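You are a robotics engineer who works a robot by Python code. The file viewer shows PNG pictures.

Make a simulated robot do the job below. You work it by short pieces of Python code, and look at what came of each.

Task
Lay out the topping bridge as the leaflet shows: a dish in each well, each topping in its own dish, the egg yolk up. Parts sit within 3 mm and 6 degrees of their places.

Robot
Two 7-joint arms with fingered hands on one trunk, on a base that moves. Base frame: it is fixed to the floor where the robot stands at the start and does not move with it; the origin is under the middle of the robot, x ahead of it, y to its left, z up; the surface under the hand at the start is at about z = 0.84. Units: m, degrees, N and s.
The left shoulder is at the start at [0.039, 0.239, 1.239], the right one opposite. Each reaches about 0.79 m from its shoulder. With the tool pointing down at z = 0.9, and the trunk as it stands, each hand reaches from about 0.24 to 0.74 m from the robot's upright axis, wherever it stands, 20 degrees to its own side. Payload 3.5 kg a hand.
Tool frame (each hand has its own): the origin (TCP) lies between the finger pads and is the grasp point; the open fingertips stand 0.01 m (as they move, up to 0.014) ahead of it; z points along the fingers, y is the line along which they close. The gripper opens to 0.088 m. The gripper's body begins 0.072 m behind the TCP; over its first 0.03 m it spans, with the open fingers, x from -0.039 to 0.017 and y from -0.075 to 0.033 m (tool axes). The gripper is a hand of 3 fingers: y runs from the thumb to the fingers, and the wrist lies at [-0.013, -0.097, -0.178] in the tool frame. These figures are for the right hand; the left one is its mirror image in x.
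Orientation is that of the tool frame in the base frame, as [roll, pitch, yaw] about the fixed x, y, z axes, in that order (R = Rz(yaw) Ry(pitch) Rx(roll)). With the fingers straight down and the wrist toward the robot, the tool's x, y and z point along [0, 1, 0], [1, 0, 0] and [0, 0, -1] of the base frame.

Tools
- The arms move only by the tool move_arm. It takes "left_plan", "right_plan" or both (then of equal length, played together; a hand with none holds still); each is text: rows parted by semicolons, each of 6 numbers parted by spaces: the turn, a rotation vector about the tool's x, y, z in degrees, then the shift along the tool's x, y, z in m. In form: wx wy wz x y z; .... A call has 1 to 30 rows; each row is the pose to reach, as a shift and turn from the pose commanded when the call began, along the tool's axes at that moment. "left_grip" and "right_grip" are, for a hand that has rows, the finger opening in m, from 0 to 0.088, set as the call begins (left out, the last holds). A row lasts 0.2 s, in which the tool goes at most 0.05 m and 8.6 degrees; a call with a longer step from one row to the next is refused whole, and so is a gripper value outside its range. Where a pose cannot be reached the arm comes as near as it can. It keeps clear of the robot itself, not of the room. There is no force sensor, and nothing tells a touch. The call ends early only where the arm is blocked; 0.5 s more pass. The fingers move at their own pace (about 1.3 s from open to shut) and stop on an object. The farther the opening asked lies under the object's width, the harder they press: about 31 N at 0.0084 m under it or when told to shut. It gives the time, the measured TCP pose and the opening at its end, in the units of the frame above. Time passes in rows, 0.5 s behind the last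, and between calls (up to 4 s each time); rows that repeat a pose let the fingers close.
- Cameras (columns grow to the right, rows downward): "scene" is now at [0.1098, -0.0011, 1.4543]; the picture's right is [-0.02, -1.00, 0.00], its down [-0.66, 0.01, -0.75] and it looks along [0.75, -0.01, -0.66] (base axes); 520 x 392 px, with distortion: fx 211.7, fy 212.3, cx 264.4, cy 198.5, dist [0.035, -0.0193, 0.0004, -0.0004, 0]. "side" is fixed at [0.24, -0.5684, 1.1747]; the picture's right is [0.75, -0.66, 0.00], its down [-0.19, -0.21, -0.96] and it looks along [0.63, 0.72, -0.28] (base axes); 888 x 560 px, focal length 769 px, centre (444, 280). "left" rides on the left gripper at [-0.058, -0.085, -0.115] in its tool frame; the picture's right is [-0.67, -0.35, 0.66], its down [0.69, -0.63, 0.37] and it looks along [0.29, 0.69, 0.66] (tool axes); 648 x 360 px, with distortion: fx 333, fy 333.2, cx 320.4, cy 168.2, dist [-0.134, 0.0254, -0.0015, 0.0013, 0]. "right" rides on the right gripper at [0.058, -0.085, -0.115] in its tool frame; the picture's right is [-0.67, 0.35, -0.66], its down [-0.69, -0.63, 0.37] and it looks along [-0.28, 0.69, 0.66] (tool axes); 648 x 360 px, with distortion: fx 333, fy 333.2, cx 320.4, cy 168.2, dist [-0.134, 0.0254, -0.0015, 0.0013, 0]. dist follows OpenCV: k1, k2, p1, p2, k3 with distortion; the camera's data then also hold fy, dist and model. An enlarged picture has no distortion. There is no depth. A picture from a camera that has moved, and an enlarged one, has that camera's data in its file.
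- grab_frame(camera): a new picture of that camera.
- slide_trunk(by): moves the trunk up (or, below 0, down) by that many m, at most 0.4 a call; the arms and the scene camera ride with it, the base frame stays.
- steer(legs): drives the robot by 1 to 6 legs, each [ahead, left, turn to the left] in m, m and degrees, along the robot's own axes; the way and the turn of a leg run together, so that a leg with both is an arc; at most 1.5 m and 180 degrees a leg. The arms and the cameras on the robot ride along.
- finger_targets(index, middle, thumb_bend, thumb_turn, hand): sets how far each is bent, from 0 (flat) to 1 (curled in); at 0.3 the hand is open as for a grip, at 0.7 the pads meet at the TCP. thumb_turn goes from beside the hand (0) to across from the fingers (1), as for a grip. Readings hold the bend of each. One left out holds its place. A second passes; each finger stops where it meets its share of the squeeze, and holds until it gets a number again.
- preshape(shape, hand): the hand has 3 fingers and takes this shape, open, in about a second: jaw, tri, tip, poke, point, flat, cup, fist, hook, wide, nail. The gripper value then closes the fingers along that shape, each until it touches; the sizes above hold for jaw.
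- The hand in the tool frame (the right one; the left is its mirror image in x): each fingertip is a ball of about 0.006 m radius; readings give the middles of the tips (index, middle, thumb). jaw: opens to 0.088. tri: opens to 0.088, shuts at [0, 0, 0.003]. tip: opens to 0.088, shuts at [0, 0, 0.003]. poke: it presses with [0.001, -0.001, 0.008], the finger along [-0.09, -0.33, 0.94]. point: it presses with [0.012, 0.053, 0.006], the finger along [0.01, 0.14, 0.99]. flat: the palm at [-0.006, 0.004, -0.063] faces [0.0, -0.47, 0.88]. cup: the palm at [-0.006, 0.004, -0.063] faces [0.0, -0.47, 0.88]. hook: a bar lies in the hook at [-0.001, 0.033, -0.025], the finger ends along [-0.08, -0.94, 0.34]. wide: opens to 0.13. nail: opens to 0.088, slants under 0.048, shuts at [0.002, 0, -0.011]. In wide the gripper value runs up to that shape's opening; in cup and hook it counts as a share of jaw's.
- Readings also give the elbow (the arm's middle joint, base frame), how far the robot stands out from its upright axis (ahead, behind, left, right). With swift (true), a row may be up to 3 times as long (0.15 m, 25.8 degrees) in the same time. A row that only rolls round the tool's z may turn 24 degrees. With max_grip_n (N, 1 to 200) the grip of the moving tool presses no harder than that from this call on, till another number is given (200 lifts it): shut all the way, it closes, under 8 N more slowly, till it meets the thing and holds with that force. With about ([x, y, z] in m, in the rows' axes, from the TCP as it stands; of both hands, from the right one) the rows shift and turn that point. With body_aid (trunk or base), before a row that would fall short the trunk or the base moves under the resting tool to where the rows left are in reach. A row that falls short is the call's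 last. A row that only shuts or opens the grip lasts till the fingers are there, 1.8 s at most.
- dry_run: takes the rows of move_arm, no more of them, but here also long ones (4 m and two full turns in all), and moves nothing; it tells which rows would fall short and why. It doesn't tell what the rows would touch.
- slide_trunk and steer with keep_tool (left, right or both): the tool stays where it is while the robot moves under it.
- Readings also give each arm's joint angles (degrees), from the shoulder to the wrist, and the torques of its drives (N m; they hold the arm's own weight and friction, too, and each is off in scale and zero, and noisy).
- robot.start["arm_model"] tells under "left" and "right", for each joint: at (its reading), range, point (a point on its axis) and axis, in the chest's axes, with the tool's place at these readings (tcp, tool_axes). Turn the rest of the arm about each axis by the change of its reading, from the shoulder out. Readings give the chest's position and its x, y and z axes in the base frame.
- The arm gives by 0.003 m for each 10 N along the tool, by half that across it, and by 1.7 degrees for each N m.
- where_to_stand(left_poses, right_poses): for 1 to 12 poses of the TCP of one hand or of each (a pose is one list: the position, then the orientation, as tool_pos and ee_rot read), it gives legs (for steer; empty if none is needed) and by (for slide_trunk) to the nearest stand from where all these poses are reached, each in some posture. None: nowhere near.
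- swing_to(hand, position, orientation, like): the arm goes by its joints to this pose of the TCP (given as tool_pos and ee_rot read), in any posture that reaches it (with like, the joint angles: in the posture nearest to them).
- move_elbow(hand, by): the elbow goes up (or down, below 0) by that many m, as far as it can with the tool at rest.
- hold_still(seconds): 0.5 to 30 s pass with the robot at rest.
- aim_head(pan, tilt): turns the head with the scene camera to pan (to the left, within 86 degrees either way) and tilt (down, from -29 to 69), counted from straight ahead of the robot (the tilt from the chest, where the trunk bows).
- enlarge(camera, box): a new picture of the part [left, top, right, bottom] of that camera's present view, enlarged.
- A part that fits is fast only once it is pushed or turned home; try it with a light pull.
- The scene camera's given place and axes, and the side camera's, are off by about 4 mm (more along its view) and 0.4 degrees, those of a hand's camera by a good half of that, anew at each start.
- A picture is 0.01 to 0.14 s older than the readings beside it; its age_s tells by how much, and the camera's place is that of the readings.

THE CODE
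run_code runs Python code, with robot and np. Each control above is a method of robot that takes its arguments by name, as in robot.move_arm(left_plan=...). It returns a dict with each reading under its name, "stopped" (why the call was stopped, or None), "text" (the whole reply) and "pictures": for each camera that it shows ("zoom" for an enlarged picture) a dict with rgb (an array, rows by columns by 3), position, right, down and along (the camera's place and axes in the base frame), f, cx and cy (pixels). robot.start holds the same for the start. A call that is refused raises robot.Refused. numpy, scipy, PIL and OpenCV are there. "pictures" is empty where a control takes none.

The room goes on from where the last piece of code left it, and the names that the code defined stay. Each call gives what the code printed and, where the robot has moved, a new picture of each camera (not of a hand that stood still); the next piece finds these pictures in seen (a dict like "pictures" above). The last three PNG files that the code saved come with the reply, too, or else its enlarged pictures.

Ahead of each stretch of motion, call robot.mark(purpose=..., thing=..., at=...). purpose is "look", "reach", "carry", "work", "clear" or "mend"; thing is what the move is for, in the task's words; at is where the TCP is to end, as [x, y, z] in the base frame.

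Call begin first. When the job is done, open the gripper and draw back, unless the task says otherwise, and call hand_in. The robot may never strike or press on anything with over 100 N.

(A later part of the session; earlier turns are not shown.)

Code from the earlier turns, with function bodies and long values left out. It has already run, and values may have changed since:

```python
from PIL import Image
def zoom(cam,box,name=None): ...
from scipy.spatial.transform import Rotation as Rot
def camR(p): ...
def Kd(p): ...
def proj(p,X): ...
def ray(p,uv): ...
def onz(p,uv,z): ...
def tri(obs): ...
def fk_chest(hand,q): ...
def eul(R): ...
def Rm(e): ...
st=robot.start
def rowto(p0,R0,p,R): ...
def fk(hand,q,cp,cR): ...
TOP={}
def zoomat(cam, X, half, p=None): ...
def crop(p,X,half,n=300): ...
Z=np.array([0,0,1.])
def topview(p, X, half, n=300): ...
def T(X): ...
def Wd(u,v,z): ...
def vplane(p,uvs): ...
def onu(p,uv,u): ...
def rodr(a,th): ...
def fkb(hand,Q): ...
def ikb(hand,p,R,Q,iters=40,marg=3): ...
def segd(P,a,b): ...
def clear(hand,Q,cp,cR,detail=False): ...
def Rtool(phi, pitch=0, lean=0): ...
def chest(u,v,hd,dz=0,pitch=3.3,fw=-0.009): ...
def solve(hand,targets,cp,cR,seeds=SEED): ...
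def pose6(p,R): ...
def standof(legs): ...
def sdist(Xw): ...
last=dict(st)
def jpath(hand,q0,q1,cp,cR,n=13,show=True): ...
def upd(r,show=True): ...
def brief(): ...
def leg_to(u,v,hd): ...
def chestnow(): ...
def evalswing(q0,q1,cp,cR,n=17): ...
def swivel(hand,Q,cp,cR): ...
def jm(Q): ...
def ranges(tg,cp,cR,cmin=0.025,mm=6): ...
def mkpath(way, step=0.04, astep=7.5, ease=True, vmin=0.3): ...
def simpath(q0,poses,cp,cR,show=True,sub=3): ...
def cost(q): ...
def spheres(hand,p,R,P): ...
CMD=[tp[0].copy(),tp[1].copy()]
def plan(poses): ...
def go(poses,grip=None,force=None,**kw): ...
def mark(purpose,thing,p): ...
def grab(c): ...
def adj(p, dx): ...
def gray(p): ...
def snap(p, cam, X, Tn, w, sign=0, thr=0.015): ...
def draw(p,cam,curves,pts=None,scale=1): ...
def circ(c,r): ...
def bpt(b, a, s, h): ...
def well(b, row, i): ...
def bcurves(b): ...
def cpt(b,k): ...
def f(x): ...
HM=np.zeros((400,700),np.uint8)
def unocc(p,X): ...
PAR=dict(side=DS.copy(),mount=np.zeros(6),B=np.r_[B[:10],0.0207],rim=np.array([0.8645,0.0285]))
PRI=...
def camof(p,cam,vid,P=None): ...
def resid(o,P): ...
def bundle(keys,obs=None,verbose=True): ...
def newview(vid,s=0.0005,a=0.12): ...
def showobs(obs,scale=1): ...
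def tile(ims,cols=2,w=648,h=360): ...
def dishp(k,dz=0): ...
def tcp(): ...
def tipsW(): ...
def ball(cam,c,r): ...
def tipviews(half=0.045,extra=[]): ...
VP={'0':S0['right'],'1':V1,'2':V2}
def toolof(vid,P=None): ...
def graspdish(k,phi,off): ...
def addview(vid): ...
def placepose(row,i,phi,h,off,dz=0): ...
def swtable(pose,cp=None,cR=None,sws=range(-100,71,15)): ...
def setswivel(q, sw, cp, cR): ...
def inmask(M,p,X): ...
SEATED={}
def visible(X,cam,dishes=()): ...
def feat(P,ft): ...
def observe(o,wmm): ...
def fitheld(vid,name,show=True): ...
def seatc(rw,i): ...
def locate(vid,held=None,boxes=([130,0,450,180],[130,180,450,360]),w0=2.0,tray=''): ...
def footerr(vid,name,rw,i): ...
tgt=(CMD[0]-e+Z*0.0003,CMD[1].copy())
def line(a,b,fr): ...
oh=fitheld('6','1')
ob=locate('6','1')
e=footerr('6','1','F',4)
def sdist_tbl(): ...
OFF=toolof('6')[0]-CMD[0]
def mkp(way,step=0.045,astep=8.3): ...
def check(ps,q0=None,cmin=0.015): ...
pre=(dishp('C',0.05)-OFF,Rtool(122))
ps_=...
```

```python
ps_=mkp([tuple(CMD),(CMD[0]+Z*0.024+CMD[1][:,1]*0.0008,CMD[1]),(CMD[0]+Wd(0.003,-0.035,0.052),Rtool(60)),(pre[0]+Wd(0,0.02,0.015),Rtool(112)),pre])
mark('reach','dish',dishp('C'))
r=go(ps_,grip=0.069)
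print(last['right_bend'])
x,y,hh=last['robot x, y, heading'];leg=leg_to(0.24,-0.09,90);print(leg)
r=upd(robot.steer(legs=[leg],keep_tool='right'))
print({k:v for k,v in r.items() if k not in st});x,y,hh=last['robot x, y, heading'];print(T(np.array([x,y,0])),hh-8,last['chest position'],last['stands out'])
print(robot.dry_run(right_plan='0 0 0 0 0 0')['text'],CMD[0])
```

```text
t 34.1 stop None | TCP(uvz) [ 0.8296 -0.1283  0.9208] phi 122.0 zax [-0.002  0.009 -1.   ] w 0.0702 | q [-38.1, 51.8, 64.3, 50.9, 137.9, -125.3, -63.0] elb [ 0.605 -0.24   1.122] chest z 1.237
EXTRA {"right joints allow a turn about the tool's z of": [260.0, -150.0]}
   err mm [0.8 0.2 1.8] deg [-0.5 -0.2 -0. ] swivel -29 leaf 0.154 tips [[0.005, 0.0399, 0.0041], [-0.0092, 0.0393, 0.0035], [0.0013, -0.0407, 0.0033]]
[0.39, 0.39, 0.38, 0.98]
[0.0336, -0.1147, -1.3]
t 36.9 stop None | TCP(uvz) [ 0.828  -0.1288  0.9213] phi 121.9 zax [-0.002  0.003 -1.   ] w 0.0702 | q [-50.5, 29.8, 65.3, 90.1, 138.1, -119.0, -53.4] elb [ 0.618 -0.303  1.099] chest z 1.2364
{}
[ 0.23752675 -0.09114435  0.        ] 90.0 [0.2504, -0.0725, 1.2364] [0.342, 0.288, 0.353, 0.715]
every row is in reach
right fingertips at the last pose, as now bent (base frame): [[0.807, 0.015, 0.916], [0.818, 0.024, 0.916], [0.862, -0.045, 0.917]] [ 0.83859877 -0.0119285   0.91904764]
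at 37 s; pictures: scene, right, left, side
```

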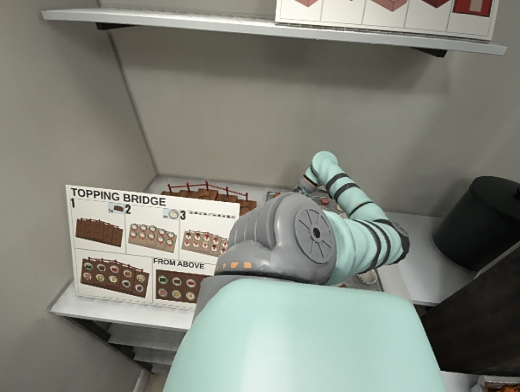

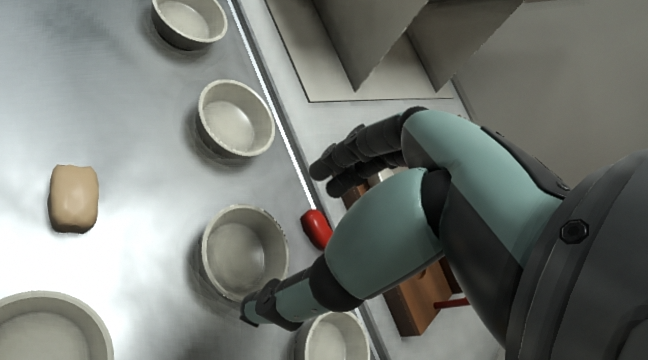

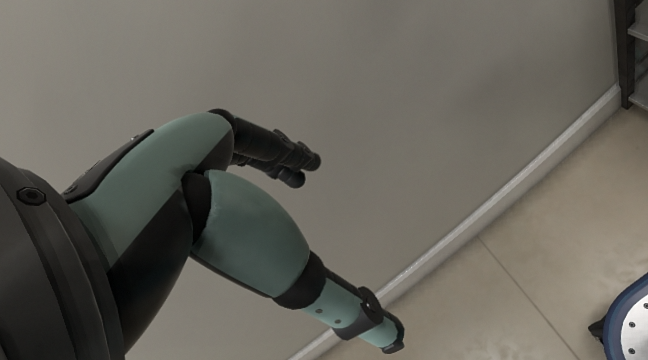

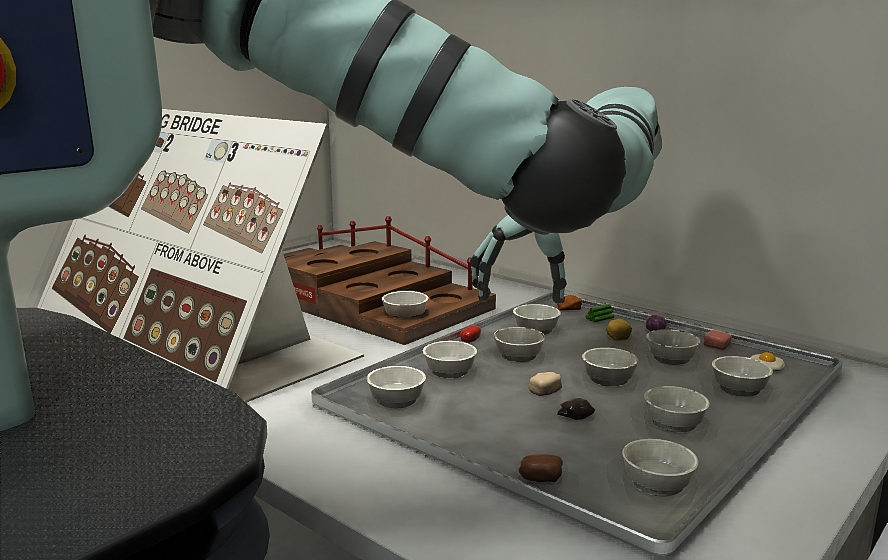

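```python
def sideseat(rw,i,free=False):
    k='s'+rw+str(i);w=well(PAR['B'],rw,i)
    if k not in PAR: PAR[k]=w[:2].copy()
    PRI[k]=(w[:2].copy(),np.array([.0015,.0015]))
    pz=zoomat('side',w+Z*0.012,0.05);o=dict(p=pz,cam='side',vid='s',ft=('seat',rw,i))
    for ww in(2.5,1,.6):observe(o,ww);bundle([k]+(['seat'] if free else []),[o],verbose=False)
    r=resid(o,PAR);print('seat',rw,i,'offset uv mm',(T(np.r_[PAR[k]-w[:2],0])*1000).round(1)[:2],'h',PAR['seat'].round(4),'n',len(r),'med',np.median(abs(r)).round(2))
    return o
o=sideseat('F',4,True);SEATED['F',4]=False
Image.fromarray(showobs([o])[0]).save('z1.png')
addview('7');PRI['v7']=(np.zeros(6),np.r_[[.002]*3,[np.radians(.2)]*3])
def locate_tray(vid,ks,w0=3):
    oo=[]
    for k in ks:
        uv=proj(VP[vid],dishp(k))[0]
        if not(0<uv[0]<520 and 0<uv[1]<360) or (dishp(k)-VP[vid]['position'])@VP[vid]['along']<0.05: continue
        if HM[int(uv[1]),int(uv[0])]: continue
        oo.append(dict(p=zoomat('right',dishp(k),0.036,VP[vid]),cam='right',vid=vid,ft=('dish',k)))
    for w in(w0,1.0,0.5):
        for o in oo:observe(o,w)
        bundle(['v'+vid],oo,verbose=False)
    r=np.concatenate([resid(o,PAR) for o in oo]);p,R=toolof(vid)
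    print('view',vid,[o['ft'][1] for o in oo],(PAR['v'+vid]*1000).round(1),'n',len(r),'med',np.median(abs(r)).round(2),'inl',(abs(r)<2).mean().round(2),'| true-cmd uvz',(T(p-CMD[0])*1000).round(1),Rot.from_matrix(CMD[1].T@R).as_rotvec(degrees=True).round(2))
    return oo
OBS7=locate_tray('7','ABCDF');tile(showobs(OBS7)).save('z2.png')
PB={k:zoomat('right',TOP[k],0.03,VP['7']) for k in('beige','red')};TV={'beige':[(PB['beige'],'7')],'red':[(PB['red'],'7')]}
pz=zoomat('side',CMD[0]+Z*.03,0.07);Image.fromarray(pz['rgb']).save('z3.png')
```

```text
seat F 4 offset uv mm [-0.9 -0.9] h [0.0195] n 71 med 0.54
view 7 ['A', 'B', 'C', 'D'] [-0.9  1.1  0.5  0.   0.9  1.3] n 177 med 0.27 inl 0.99 | true-cmd uvz [-1.9 -0.6 -1.5] [-0.19 -0.05  0.03]
at 37 s; pictures: z1.png, z2.png, z3.png
```

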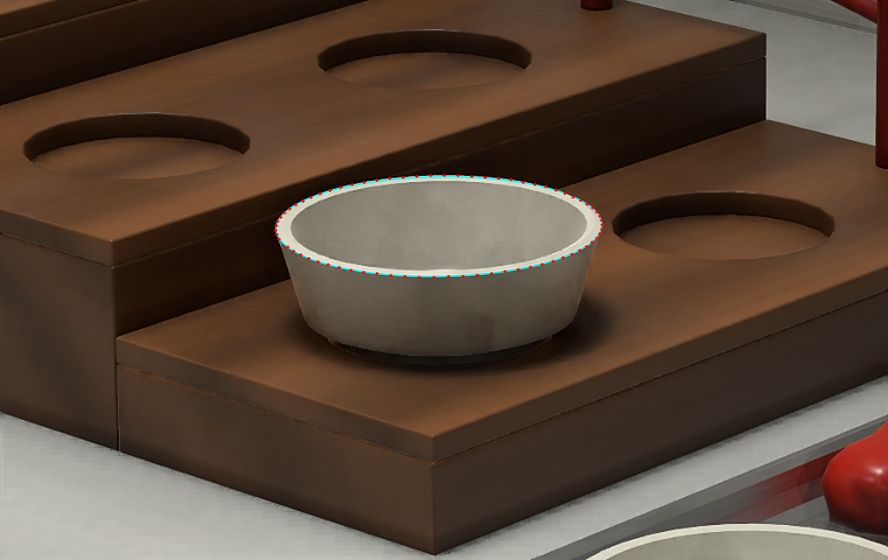

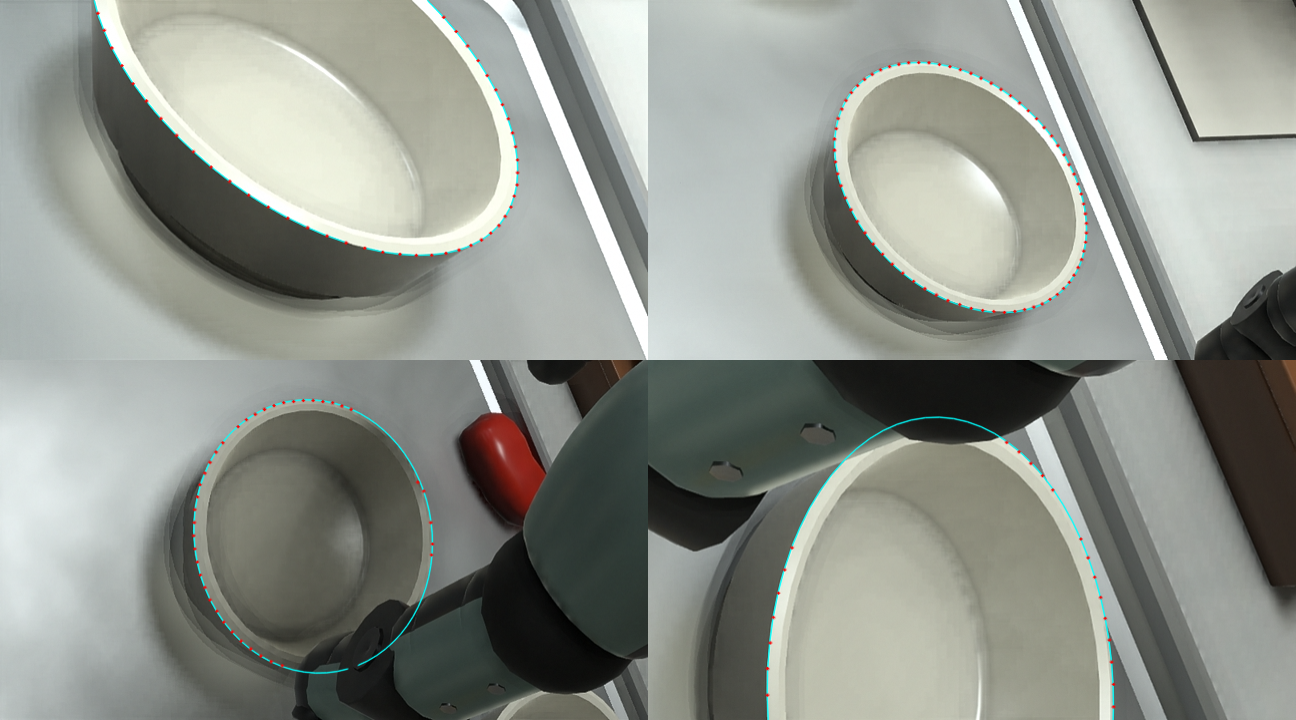

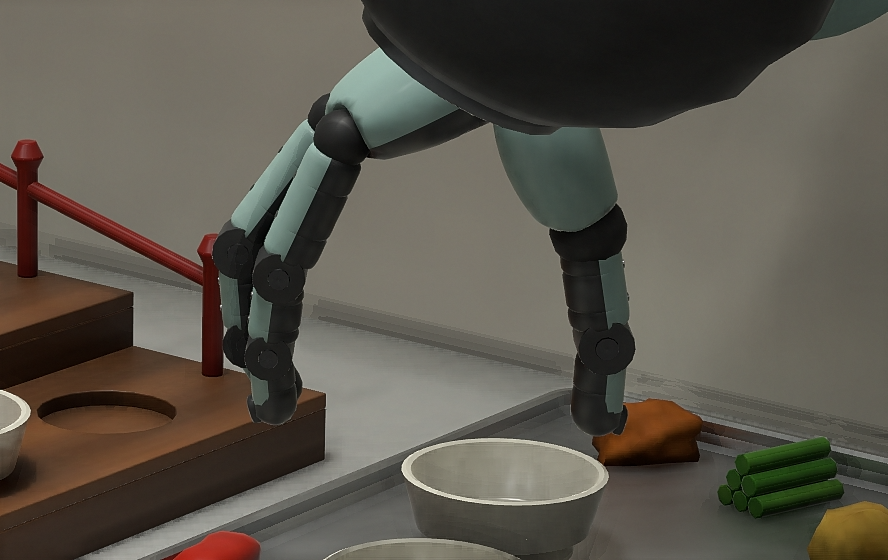

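```python
SEAT=0.0185;PAR['seat']=np.array([0.0187]);HD=0.0235
OFF=toolof('7')[0]-CMD[0]
def footerr(vid,name,rw,i):
    p,R=toolof(vid);h=PAR['h'+name];Rd=R@Rot.from_rotvec([h[3],h[4],0]).as_matrix();foot=p+R@h[:3]+Rd[:,2]*HD
    e=foot-(well(PAR['B'],rw,i)-Z*0.005);print('foot - well floor (uvz mm)',(T(e)*1000).round(1),'tilt',T(-Rd[:,2]).round(3));return e
NV=[7]
def nview():
    NV[0]+=1;addview(str(NV[0]));return str(NV[0])
H0=np.array([-0.0012,0.0008,-0.002])
g=graspdish('C',122,OFF)
mark('reach','dish',g[0])
r=go(mkpath([tuple(CMD),g],step=0.03))
r=go([g],grip=0.0,force=8);print(last['right_bend'])
vid=nview();oh=fitheld(vid,'2')
hov=placepose('B',4,148,PAR['h2'],OFF,0.014)
ps_=mkp([tuple(CMD),(CMD[0]+Z*0.03,CMD[1]),(Wd(0.86,-0.05,0.925),Rtool(135)),(hov[0]+Wd(-0.002,-0.008,0.02),Rtool(147)),hov],step=0.04)
ok=check(ps_)
tile(showobs(oh)+[zoomat('side',CMD[0],0.05)['rgb']]).save('z1.png')
```

```text
t 37.8 stop None | TCP(uvz) [ 0.8253 -0.1278  0.8684] phi 122.0 zax [-0.003  0.004 -1.   ] w 0.0702 | q [-44.5, 27.3, 63.2, 84.2, 130.7, -117.9, -59.8] elb [ 0.611 -0.282  1.068] chest z 1.2382
EXTRA {"right joints allow a turn about the tool's z of": [290.0, -160.0]}
   err mm [-3.6 -0.6  1. ] deg [-0.3  0.  -0. ] swivel -27 leaf 0.141 tips [[0.005, 0.0399, 0.0041], [-0.0092, 0.0393, 0.0035], [0.0013, -0.0407, 0.0033]]
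t 39.3 stop None | TCP(uvz) [ 0.8253 -0.128   0.8685] phi 121.9 zax [-0.002  0.003 -1.   ] w 0.0514 | q [-44.5, 27.2, 63.2, 84.3, 130.6, -117.9, -59.7] elb [ 0.611 -0.282  1.068] chest z 1.2382
EXTRA {"right joints allow a turn about the tool's z of": [290.0, -160.0]}
   err mm [-3.6 -0.8  1.1] deg [-0.2 -0.   0.1] swivel -27 leaf 0.140 tips [[0.0058, 0.0288, 0.0046], [-0.0086, 0.0304, 0.0035], [-0.0008, -0.0341, 0.0023]]
[0.49, 0.48, 0.45, 0.99]
held [-3.2 -0.7 -0.8] [0.4 0.7] sig [ 0.4  0.9  1.2 10.6  8.6] n 67 med 0.31
8 rows; pred q [ -20.   56.   44.   59.  136. -129.  -64.] sw -30 jm 18 {'back': 0.038, 'table': 0.041} every row is in reach
at 39 s; pictures: scene, right, side, z1.png
```

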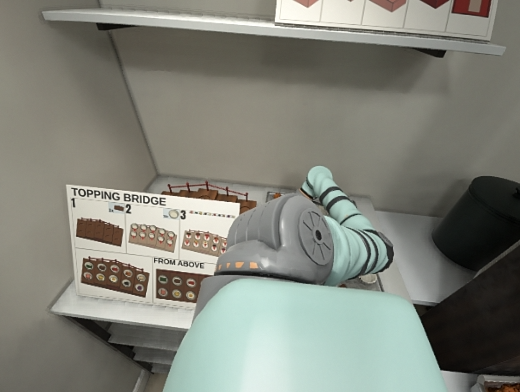

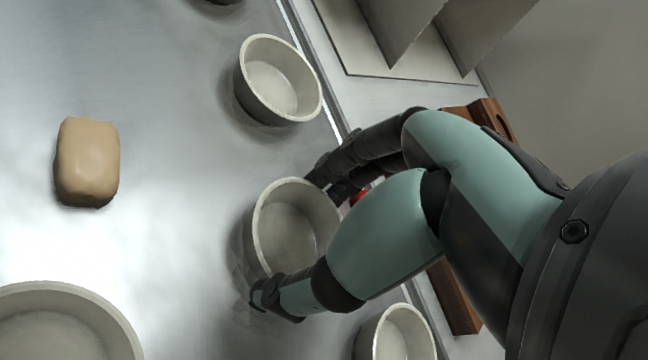

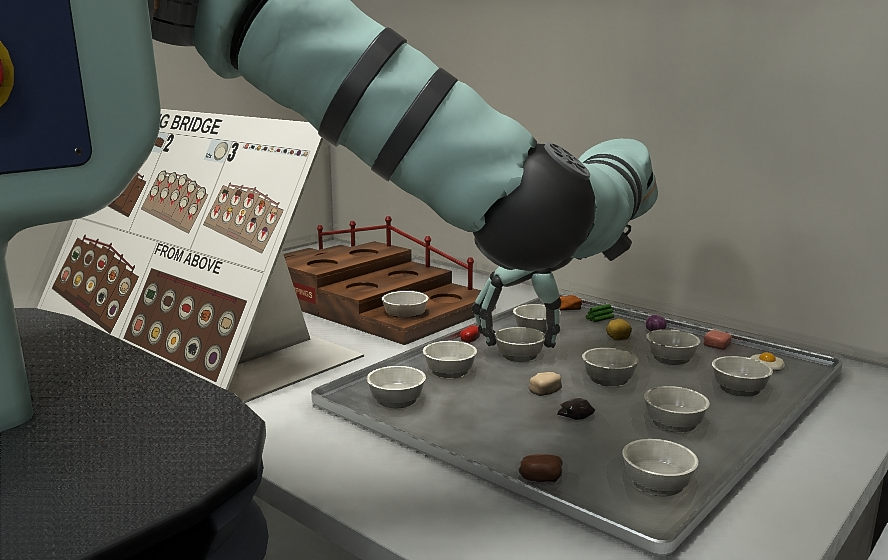

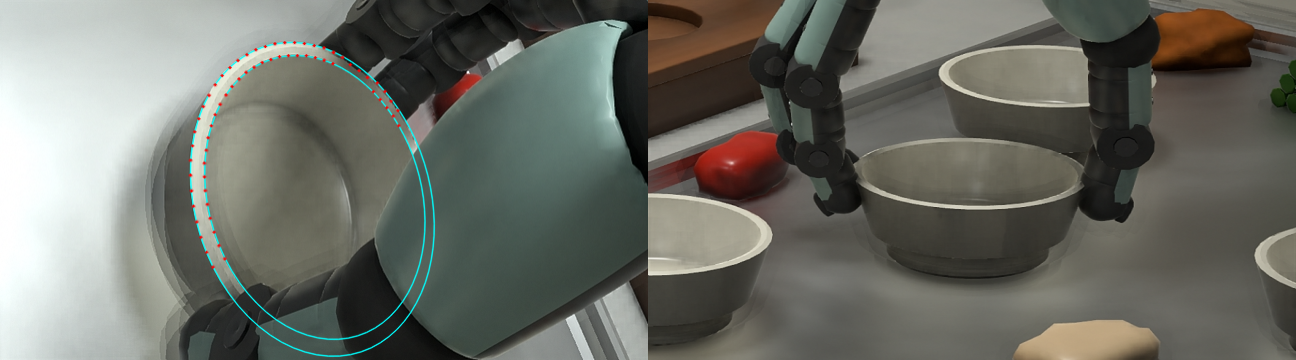

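```python
assert ok
mark('carry','dish',hov[0]-Z*0.014)
r=go(ps_)
def measure(name,rw,i,tray=''):
    vid=nview();oh=fitheld(vid,name);ob=locate(vid,name,w0=3.0,tray=tray);e=footerr(vid,name,rw,i)
    ims=showobs(ob)+showobs(oh)+[zoomat('side',well(PAR['B'],rw,i)+Z*.02,0.05)['rgb']]
    tile(ims).save('z1.png');KEEP[vid]=ob;return vid,e
KEEP={}
vid,e=measure('2','B',4)
```

```text
t 41.4 stop None | TCP(uvz) [0.8928 0.0395 0.8958] phi 148.0 zax [ 0. -0. -1.] w 0.0482 | q [-21.8, 55.7, 44.9, 60.4, 136.9, -128.7, -63.4] elb [ 0.731 -0.145  1.099] chest z 1.2371
EXTRA {"right joints allow a turn about the tool's z of": [280.0, -150.0]}
   err mm [-2.6  0.4  3.3] deg [ 0. -0. -0.] swivel -29 leaf 0.078 tips [[0.0052, 0.0276, 0.0031], [-0.0096, 0.0291, 0.003], [0.0003, -0.033, 0.0026]]
held [-4.  -0.3 -1.4] [0.9 2.3] sig [0.4 0.9 1.2 9.9 8.1] n 68 med 0.25
view 9 [-0.3  1.5  0.2 -1.4 -0.5  0.3] n 69 med 0.22 inl 0.94 | true-cmd uvz [-1.2  0.5  0.4] [-0.   -0.    0.05]
foot - well floor (uvz mm) [ 0.6  1.  16.6] tilt [0.008 0.042 0.999]
at 41 s; pictures: scene, right, side, z1.png
```

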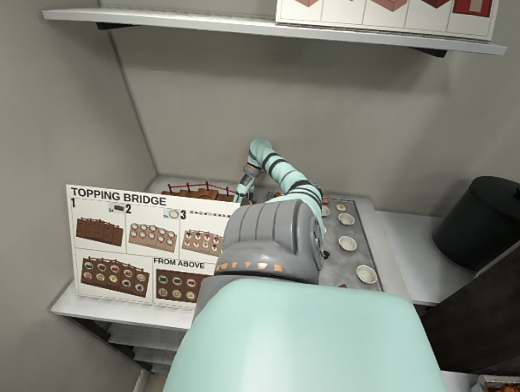

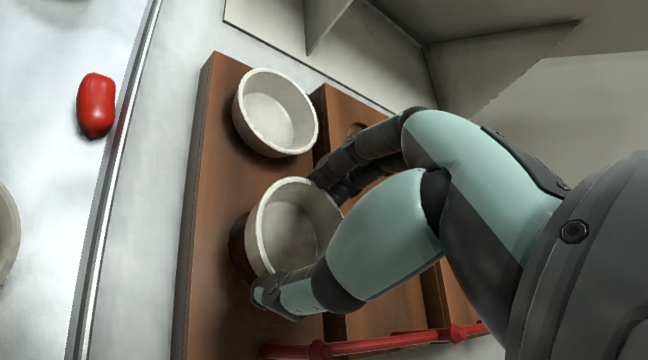

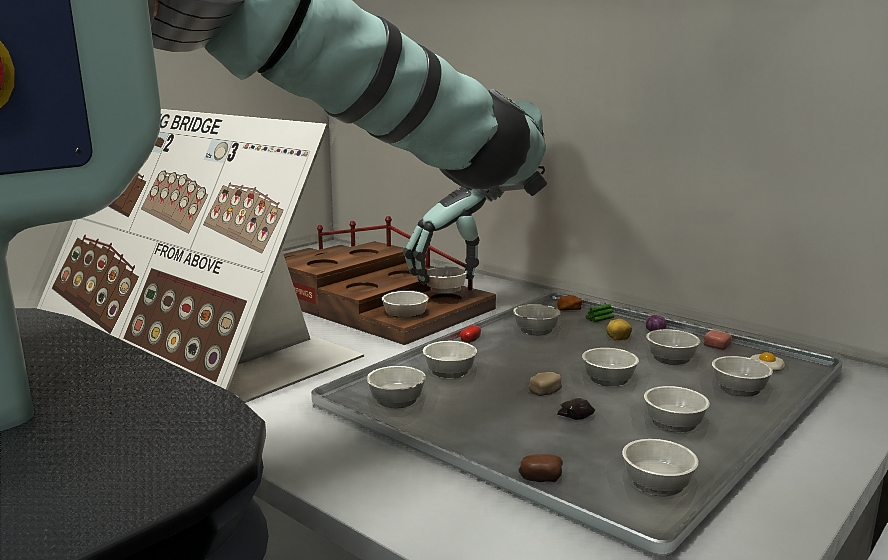

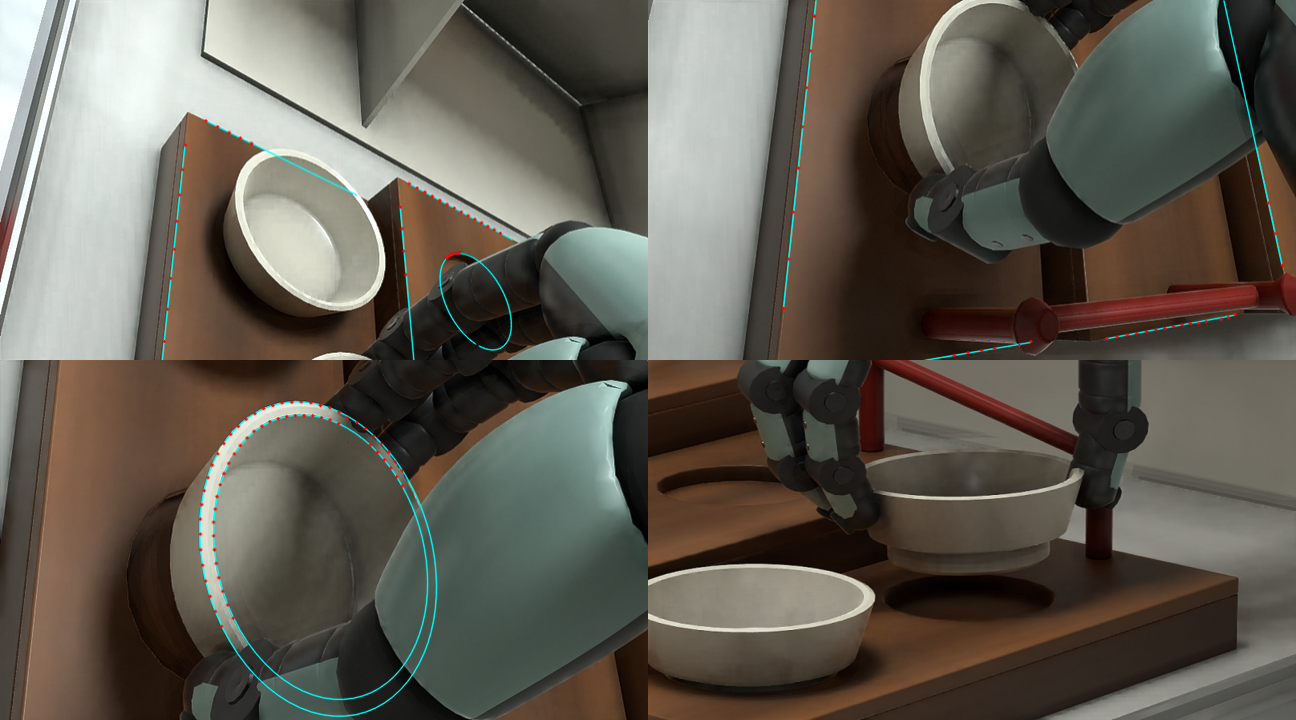

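```python
def seatpose(vid,name,rw,i,dz=0.0002):
    p,R=toolof(vid);h=PAR['h'+name];Rd=R@Rot.from_rotvec([h[3],h[4],0]).as_matrix();foot=p+R@h[:3]+Rd[:,2]*HD
    Rl=Rot.from_rotvec(np.cross(Rd[:,2],-Z)).as_matrix()
    pn=well(PAR['B'],rw,i)-Z*(0.005-dz)+Rl@(p-foot)
    return CMD[0]+(pn-p),Rl@CMD[1]
def lower(tgt,fr=(0.35,0.7,1.0)):
    d=tgt[0]-CMD[0];return [(np.r_[tgt[0][:2],CMD[0][2]+d[2]*f],tgt[1]) for f in fr]
tgt=seatpose(vid,'2','B',4);mark('carry','dish',tgt[0])
r=go(lower(tgt))
vid,e=measure('2','B',4)
```

```text
t 42.3 stop None | TCP(uvz) [0.8921 0.0366 0.8779] phi 147.9 zax [ 0.011  0.047 -0.999] w 0.0489 | q [-20.9, 52.9, 46.6, 59.6, 133.7, -127.3, -67.9] elb [ 0.723 -0.146  1.086] chest z 1.2372
EXTRA {"right joints allow a turn about the tool's z of": [280.0, -140.0]}
   err mm [-2.6 -0.5  2. ] deg [-0.01 -0.34  0.08] swivel -32 leaf 0.078 tips [[0.0046, 0.0279, 0.0047], [-0.0096, 0.0291, 0.003], [-0.0002, -0.0331, 0.0025]]
held [-4.5 -0.4 -1.5] [0.6 2.3] sig [ 0.4  0.9  1.2 10.1  8.5] n 67 med 0.24
view 10 [-0.7  2.   1.  -2.3 -0.1  1.4] n 59 med 0.41 inl 0.93 | true-cmd uvz [-1.7  0.1  0.5] [ 0.17 -0.2   0.12]
foot - well floor (uvz mm) [-0.1 -0.1  0.4] tilt [ 0.    -0.004  1.   ]
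at 42 s; pictures: scene, right, side, z1.png
```

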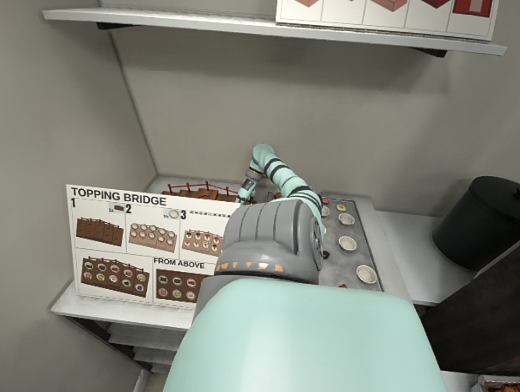

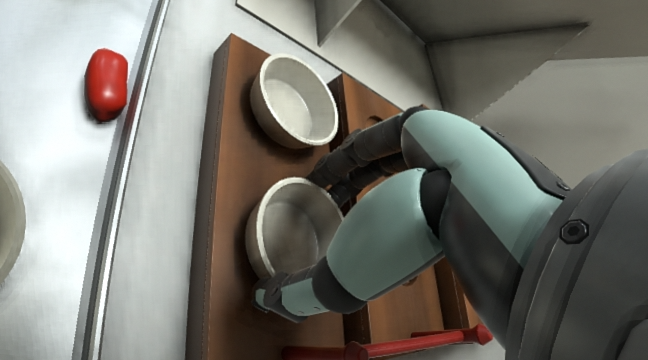

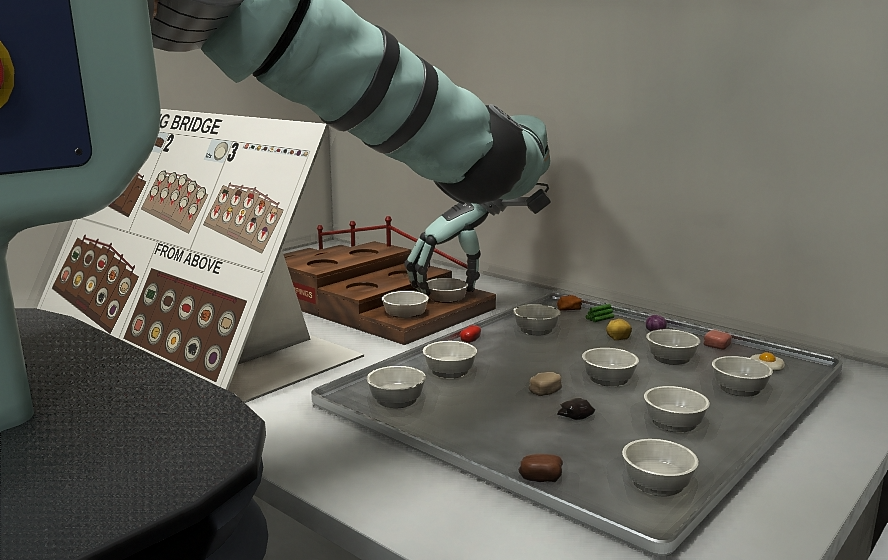

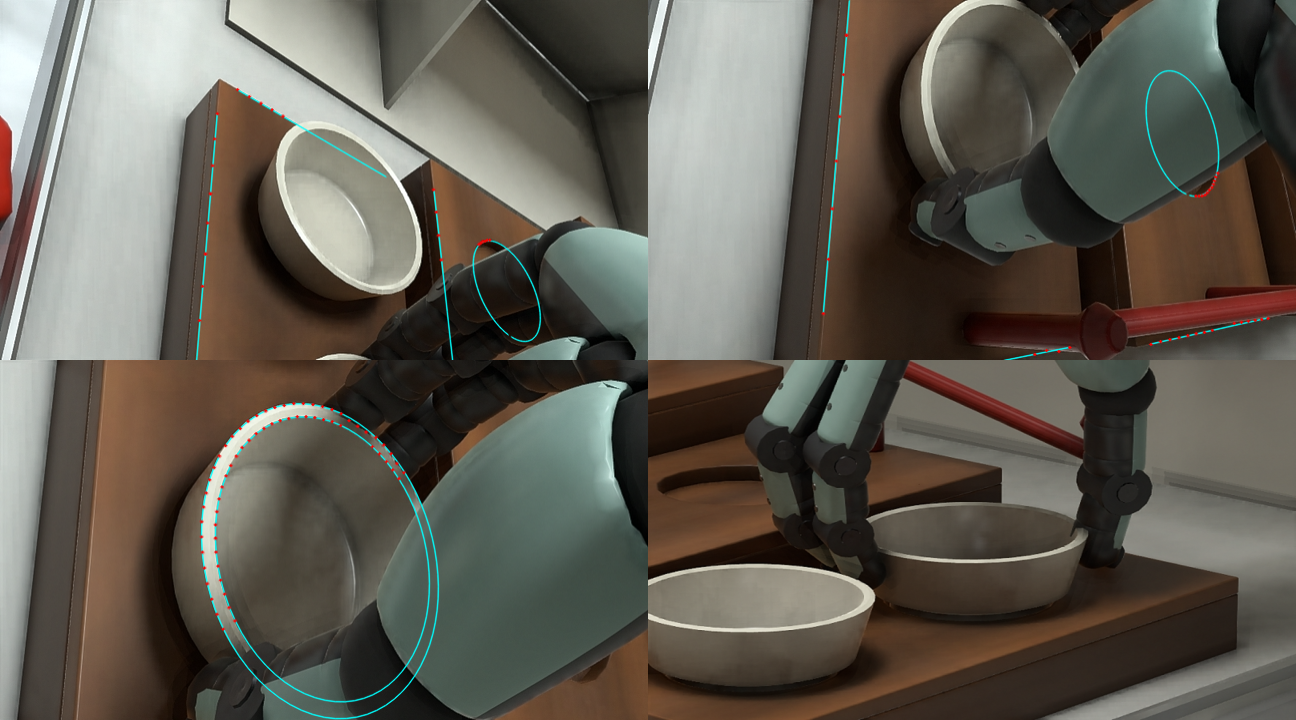

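```python
def fitseats(vid,ks,held=None,side=True):
    p,R=toolof(vid);oo=[];keys=[]
    for rw,i in ks:
        k='s'+rw+str(i);w=well(PAR['B'],rw,i)
        if k not in PAR: PAR[k]=w[:2].copy()
        PRI[k]=(w[:2].copy(),np.array([.0015,.0015]));keys.append(k)
        occ=[seatc(*q) for q in SEATED]+([p+R@PAR['h'+held][:3]] if held else [])
        try: oo.append(dict(p=zoomat('right',seatc(rw,i),0.036,VP[vid]),cam='right',vid=vid,ft=('seat',rw,i),occ=occ))
        except Exception as ex: print('no view',k)
        if side and i>=2: oo.append(dict(p=zoomat('side',seatc(rw,i),0.05),cam='side',vid='s',ft=('seat',rw,i),occ=occ))
    return oo,keys
oo,keys=fitseats(vid,[('F',4)],'2')
for w in(2,.8):
    for o in oo:observe(o,w)
    bundle(keys+['seat'],oo)
print(PAR['seat'],T(np.r_[PAR['sF4'],0]-well(PAR['B'],'F',4))[:2]*1000);SEATED['F',4]=True
def seated(vid,name,rw,i):
    p,R=toolof(vid);PAR['s'+rw+str(i)]=(p+R@PAR['h'+name][:3])[:2];SEATED[rw,i]=True
seated(vid,'2','B',4)
OFFT=np.array([-0.002,-0.0003,-0.0008])
def graspdish(k,phi,off):
    R=Rtool(phi);return dishp(k)-R@np.array([-0.0015,0,-0.001])-off,R
def todish(k,phi,vias,up=0.028,opening=0.068):
    g=graspdish(k,phi,OFFT)
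    way=[tuple(CMD),(CMD[0]+Z*up,CMD[1])]+vias+[(g[0]+Z*0.032,g[1]),g]
    ps=[tuple(CMD)]+mkp(way,step=0.04)
    return g,ps
g,ps_=todish('B',128,[(Wd(0.85,-0.02,0.93),Rtool(140)),(Wd(0.76,-0.09,0.922),Rtool(129))])
for p,R in ps_: print(T(p).round(3),end=' ')
assert check(ps_)
mark('clear','dish',CMD[0]+Z*0.03)
r=go(ps_[:1],grip=0.068)
mark('reach','dish',g[0])
r=go(ps_[1:])
r=go([g],grip=0.0,force=8);print(last['right_bend'])
vid=nview();oh=fitheld(vid,'3');oo=locate_tray(vid,'A')
tile(showobs(oh)+[zoomat('side',CMD[0],0.05)['rgb']]).save('z1.png')
```

```text
n 141 median 0.53 inl 0.94
n 138 median 0.56 inl 0.95
[0.01940335] [-0.72857788 -0.88347727]
[0.895 0.037 0.876] [0.895 0.037 0.896] [0.883 0.021 0.92 ] [ 0.861 -0.008  0.929] [ 0.835 -0.034  0.93 ] [ 0.806 -0.058  0.928] [ 0.776 -0.08   0.925] [ 0.748 -0.096  0.911] [ 0.743 -0.099  0.882] [ 0.743 -0.099  0.867] 10 rows; pred q [ -48.   17.   58.  106.  127. -116.  -55.] sw -26 jm 14 {'leaf': 0.059, 'back': 0.04, 'table': 0.022} every row is in reach
t 43.5 stop None | TCP(uvz) [0.8925 0.0366 0.8765] phi 148.0 zax [ 0.012  0.042 -0.999] w 0.0699 | q [-20.9, 52.8, 46.5, 59.6, 133.6, -127.2, -67.9] elb [ 0.723 -0.146  1.087] chest z 1.2371
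EXTRA {"right joints allow a turn about the tool's z of": [280.0, -140.0]}
   err mm [-2.2 -0.5  0.6] deg [ 0.19 -0.14 -0.02] swivel -32 leaf 0.078 tips [[0.005, 0.0401, 0.0035], [-0.0087, 0.04, 0.0018], [0.0003, -0.0407, 0.0025]]
t 46.5 stop None | TCP(uvz) [ 0.7415 -0.0998  0.8687] phi 128.1 zax [-0.001  0.001 -1.   ] w 0.0697 | q [-47.3, 16.7, 58.5, 105.7, 127.4, -116.5, -54.5] elb [ 0.556 -0.301  1.057] chest z 1.2369
EXTRA {"right joints allow a turn about the tool's z of": [60.0, -170.0]}
   err mm [-1.9 -1.1  2.1] deg [-0.1  0.  -0.1] swivel -27 leaf 0.061 tips [[0.005, 0.0401, 0.0035], [-0.0087, 0.04, 0.0018], [0.0003, -0.0407, 0.0025]]
t 47.8 stop None | TCP(uvz) [ 0.7415 -0.0998  0.8687] phi 128.1 zax [-0.001  0.001 -1.   ] w 0.0525 | q [-47.3, 16.7, 58.5, 105.7, 127.4, -116.5, -54.5] elb [ 0.556 -0.301  1.057] chest z 1.2369
EXTRA {"right joints allow a turn about the tool's z of": [60.0, -170.0]}
   err mm [-1.9 -1.1  2.1] deg [-0.1  0.  -0.1] swivel -27 leaf 0.061 tips [[0.0052, 0.0306, 0.0037], [-0.0097, 0.0301, 0.0023], [-0.0004, -0.0351, 0.003]]
[0.48, 0.48, 0.44, 0.99]
held [-1.5 -1.2 -0.3] [-0.   0.1] sig [ 0.3  0.9  1.2 10.5  7.5] n 70 med 0.26
view 11 ['A'] [-0.2  0.7 -0.2 -0.5 -0.3 -0.1] n 69 med 0.21 inl 0.99 | true-cmd uvz [-1.9 -0.2 -0.3] [-0.15  0.   -0.19]
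at 48 s; pictures: scene, right, side, z1.png
```

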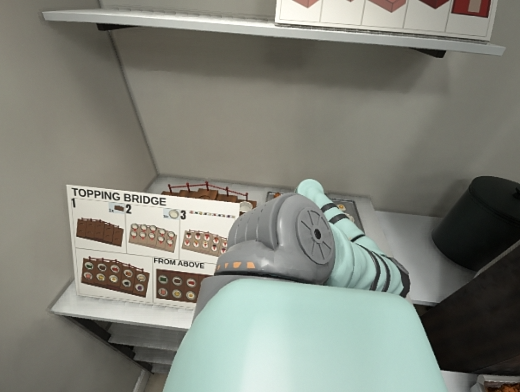

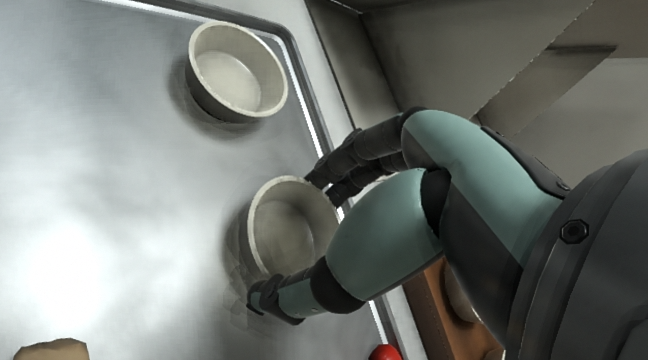

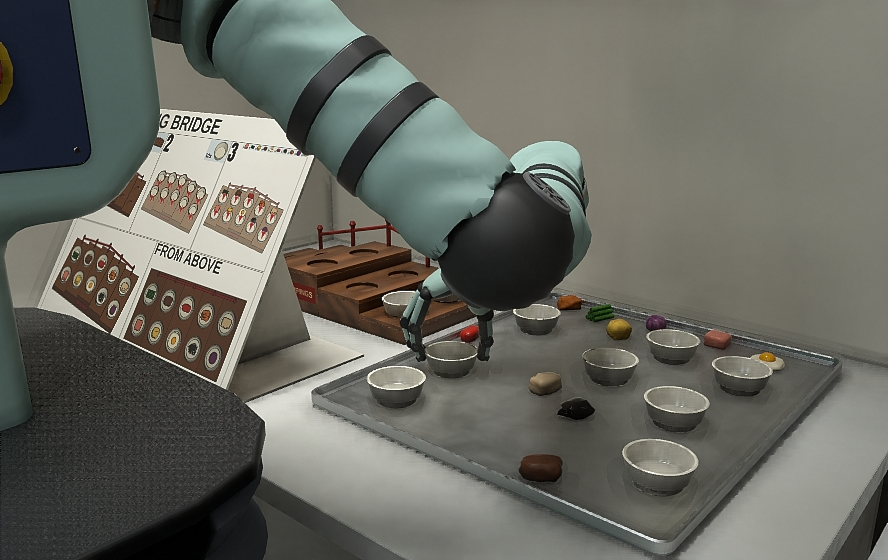

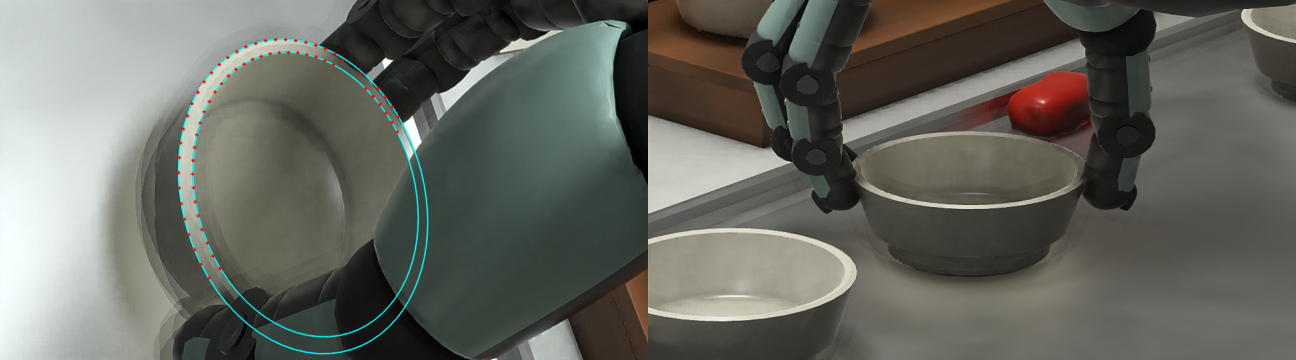

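```python
SEAT=0.0192
OFFB=np.array([-0.0015,0.0002,0.0003])
def place(name,rw,i,phi,vias,off=None,tray=''):
    hov=placepose(rw,i,phi,PAR['h'+name],OFFB if off is None else off,0.013)
    d=vias[-1][0]-hov[0];d[2]=0;d*=0.008/np.linalg.norm(d)
    ps=mkp([tuple(CMD),(CMD[0]+Z*0.03,CMD[1])]+vias+[(hov[0]+d+Z*0.02,hov[1]),hov],step=0.042)
    assert check(ps)
    mark('carry','dish',hov[0]-Z*0.013)
    go(ps);return measure(name,rw,i,tray)
def insert(vid,name,rw,i):
    tgt=seatpose(vid,name,rw,i,0.0006);mark('carry','dish',tgt[0])
    go(lower(tgt));vid,e=measure(name,rw,i);return vid,e
vid,e=place('3','B',3,148,[(Wd(0.81,-0.01,0.932),Rtool(138))])
if np.linalg.norm(e[:2])<0.003 and 0.009<e[2]<0.018: vid,e=insert(vid,'3','B',3)
```

```text
9 rows; pred q [  -8.   61.   36.   54.  134. -127.  -60.] sw -33 jm 16 {'leaf': 0.033, 'back': 0.038, 'table': 0.045} every row is in reach
t 50.7 stop None | TCP(uvz) [0.8947 0.1157 0.9118] phi 148.0 zax [-0.001  0.001 -1.   ] w 0.0483 | q [-10.2, 61.4, 36.0, 55.0, 135.7, -125.8, -60.4] elb [ 0.746 -0.089  1.109] chest z 1.2376
EXTRA {"right joints allow a turn about the tool's z of": [260.0, -160.0]}
   err mm [-0.3 -2.2  3. ] deg [-0.1  0.  -0. ] swivel -31 leaf 0.038 tips [[0.0043, 0.0295, 0.0025], [-0.0097, 0.0296, 0.0032], [0.0005, -0.033, 0.001]]
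held [-1.4  0.1 -1.2] [0.5 1.9] sig [0.3 0.9 1.1 9.8 7.3] n 71 med 0.16
view 12 [-0.7  0.6 -0.1 -2.7 -0.5  0. ] n 224 med 0.32 inl 0.99 | true-cmd uvz [ 0.5 -0.7  1.4] [-0.08  0.    0.04]
foot - well floor (uvz mm) [ 0.5 -1.2 15.7] tilt [0.012 0.033 0.999]
t 51.8 stop None | TCP(uvz) [0.8932 0.1175 0.8961] phi 148.0 zax [ 0.01   0.029 -1.   ] w 0.0487 | q [-9.5, 58.9, 37.0, 54.7, 132.1, -123.5, -64.0] elb [ 0.743 -0.087  1.1  ] chest z 1.2385
EXTRA {"right joints allow a turn about the tool's z of": [260.0, -150.0]}
   err mm [-1.  -0.9  2.5] deg [ 0.03  0.23 -0.01] swivel -33 leaf 0.037 tips [[0.0043, 0.0295, 0.0025], [-0.0085, 0.0289, 0.0028], [0.001, -0.0332, 0.0036]]
held [-1.2 -0.2 -1.7] [0.1 1.7] sig [0.3 0.9 1.1 9.9 7.2] n 71 med 0.21
view 13 [ 0.4  1.1  0.6 -1.9 -0.6  1. ] n 221 med 0.33 inl 0.99 | true-cmd uvz [-0.5  0.1  0.6] [0.11 0.12 0.07]
foot - well floor (uvz mm) [-0.9  0.5  0.3] tilt [ 0.003 -0.003  1.   ]
at 52 s; pictures: scene, right, side, z1.png
```

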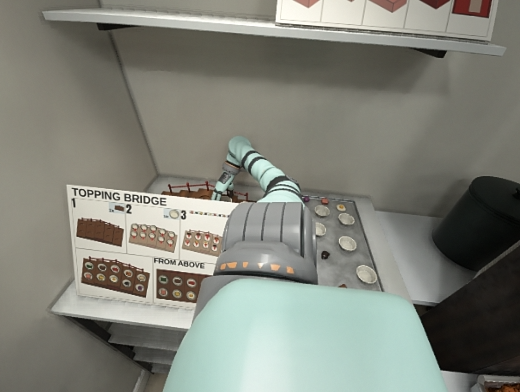

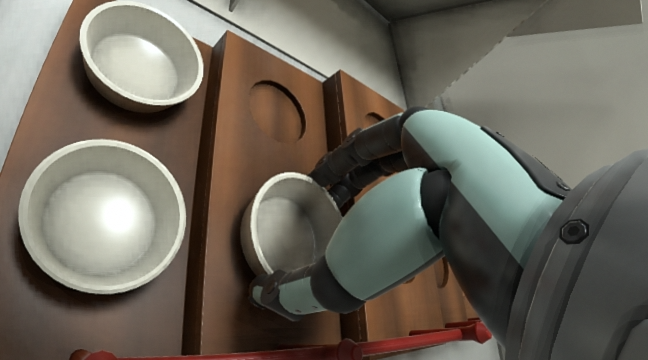

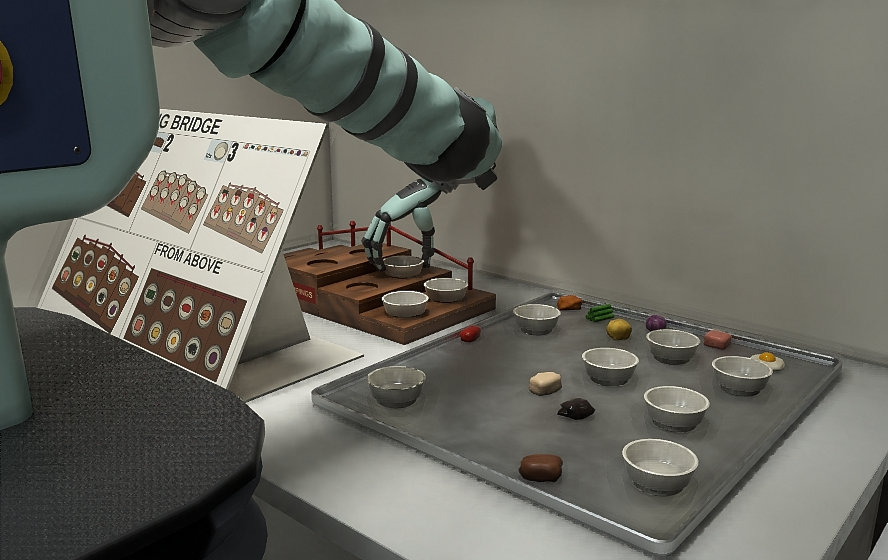

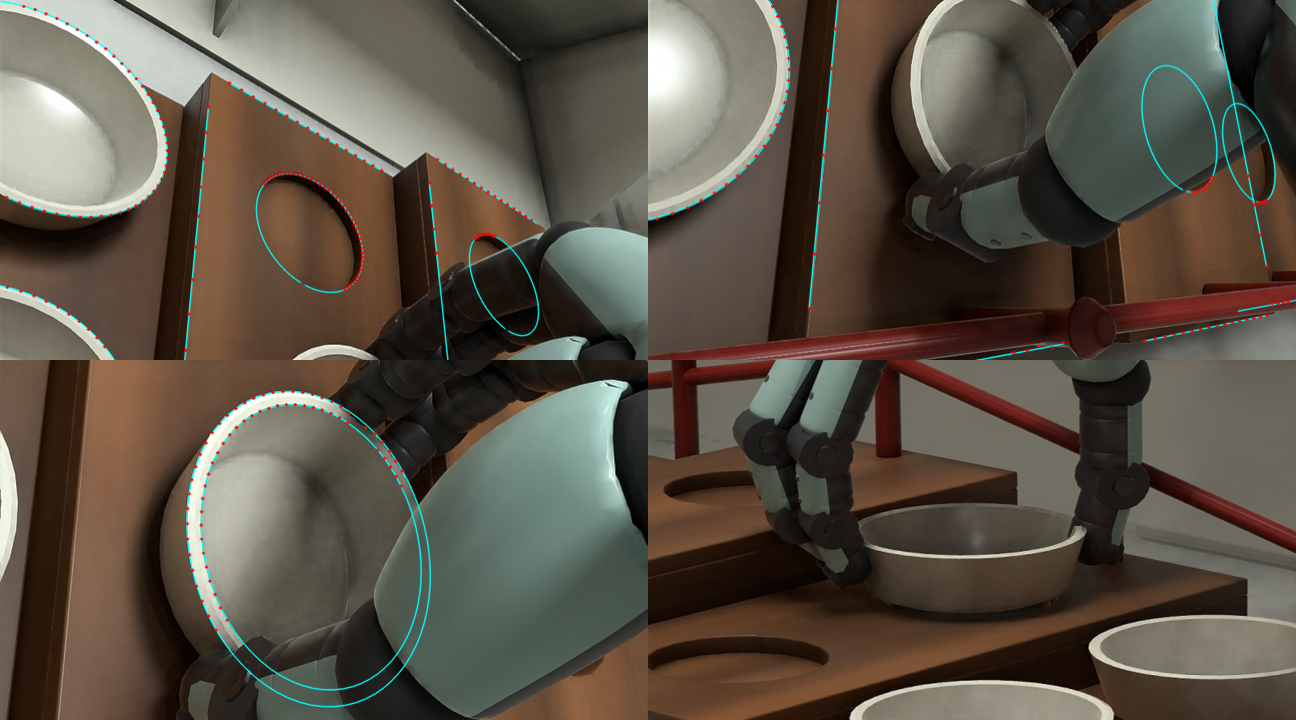

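```python
seated(vid,'3','B',3)
def fetch(k,phi,vias,name,tray,up=0.028,opening=0.068):
    g,ps=todish(k,phi,vias,up)
    assert check(ps)
    mark('clear','dish',CMD[0]+Z*up);go(ps[:1],grip=opening)
    mark('reach','dish',g[0]);go(ps[1:])
    go([g],grip=0.0,force=8);print(last['right_bend'])
    vid=nview();oh=fitheld(vid,name)
    try: locate_tray(vid,tray)
    except Exception as ex: print('no tray view')
    tile(showobs(oh)+[zoomat('side',CMD[0],0.05)['rgb']]).save('z1.png');return vid
def topviews(vid,ks):
    for k in ks:
        uv=proj(VP[vid],TOP[k])[0]
        if 15<uv[0]<520 and 15<uv[1]<345 and (TOP[k]-VP[vid]['position'])@VP[vid]['along']>0.05 and not HM[int(uv[1]),int(uv[0])]:
            TV.setdefault(k,[]).append((zoomat('right',TOP[k],0.026,VP[vid]),vid));print('topping view',k)
topviews(vid,TOP)
vid=fetch('A',130,[(Wd(0.85,0.05,0.94),Rtool(142)),(Wd(0.72,-0.08,0.925),Rtool(131))],'4','')
topviews(vid,TOP)
```

```text
13 rows; pred q [ -53.    3.   53.  122.  122. -114.  -55.] sw -23 jm 8 {'leaf': 0.033, 'back': 0.041, 'table': 0.022} every row is in reach
t 53.0 stop None | TCP(uvz) [0.8929 0.1168 0.8957] phi 147.9 zax [ 0.013  0.027 -1.   ] w 0.0694 | q [-9.7, 58.9, 37.0, 54.8, 132.0, -123.5, -64.0] elb [ 0.743 -0.087  1.1  ] chest z 1.2369
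EXTRA {"right joints allow a turn about the tool's z of": [260.0, -150.0]}
   err mm [-1.3 -1.7  2.1] deg [0.23 0.23 0.09] swivel -33 leaf 0.036 tips [[0.0053, 0.0407, 0.0047], [-0.0094, 0.0394, 0.0038], [0.0003, -0.0406, 0.0027]]
t 56.4 stop None | TCP(uvz) [ 0.6518 -0.1049  0.8681] phi 130.1 zax [-0.002  0.    -1.   ] w 0.0694 | q [-52.2, 2.0, 54.7, 122.4, 122.5, -116.7, -54.0] elb [ 0.477 -0.314  1.054] chest z 1.2375
EXTRA {"right joints allow a turn about the tool's z of": [20.0, -170.0]}
   err mm [-3.   0.4  1.5] deg [-0.1  0.1 -0.1] swivel -25 leaf 0.057 tips [[0.0053, 0.0407, 0.0047], [-0.0094, 0.0394, 0.0038], [0.0003, -0.0406, 0.0027]]
t 57.7 stop None | TCP(uvz) [ 0.6518 -0.105   0.8682] phi 130.1 zax [-0.001  0.001 -1.   ] w 0.0526 | q [-52.2, 2.0, 54.7, 122.4, 122.5, -116.7, -54.0] elb [ 0.477 -0.314  1.054] chest z 1.2375
EXTRA {"right joints allow a turn about the tool's z of": [20.0, -170.0]}
   err mm [-3.   0.3  1.6] deg [-0.1  0.  -0.1] swivel -25 leaf 0.057 tips [[0.0055, 0.0292, 0.0037], [-0.0089, 0.0301, 0.0032], [-0.0001, -0.035, 0.0024]]
[0.48, 0.48, 0.45, 0.99]
held [-1.9 -0.4 -1.5] [-0.4 -0.1] sig [ 0.3  0.9  1.1 10.4  7.8] n 72 med 0.23
no tray view
at 58 s; pictures: scene, right, side, z1.png
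```

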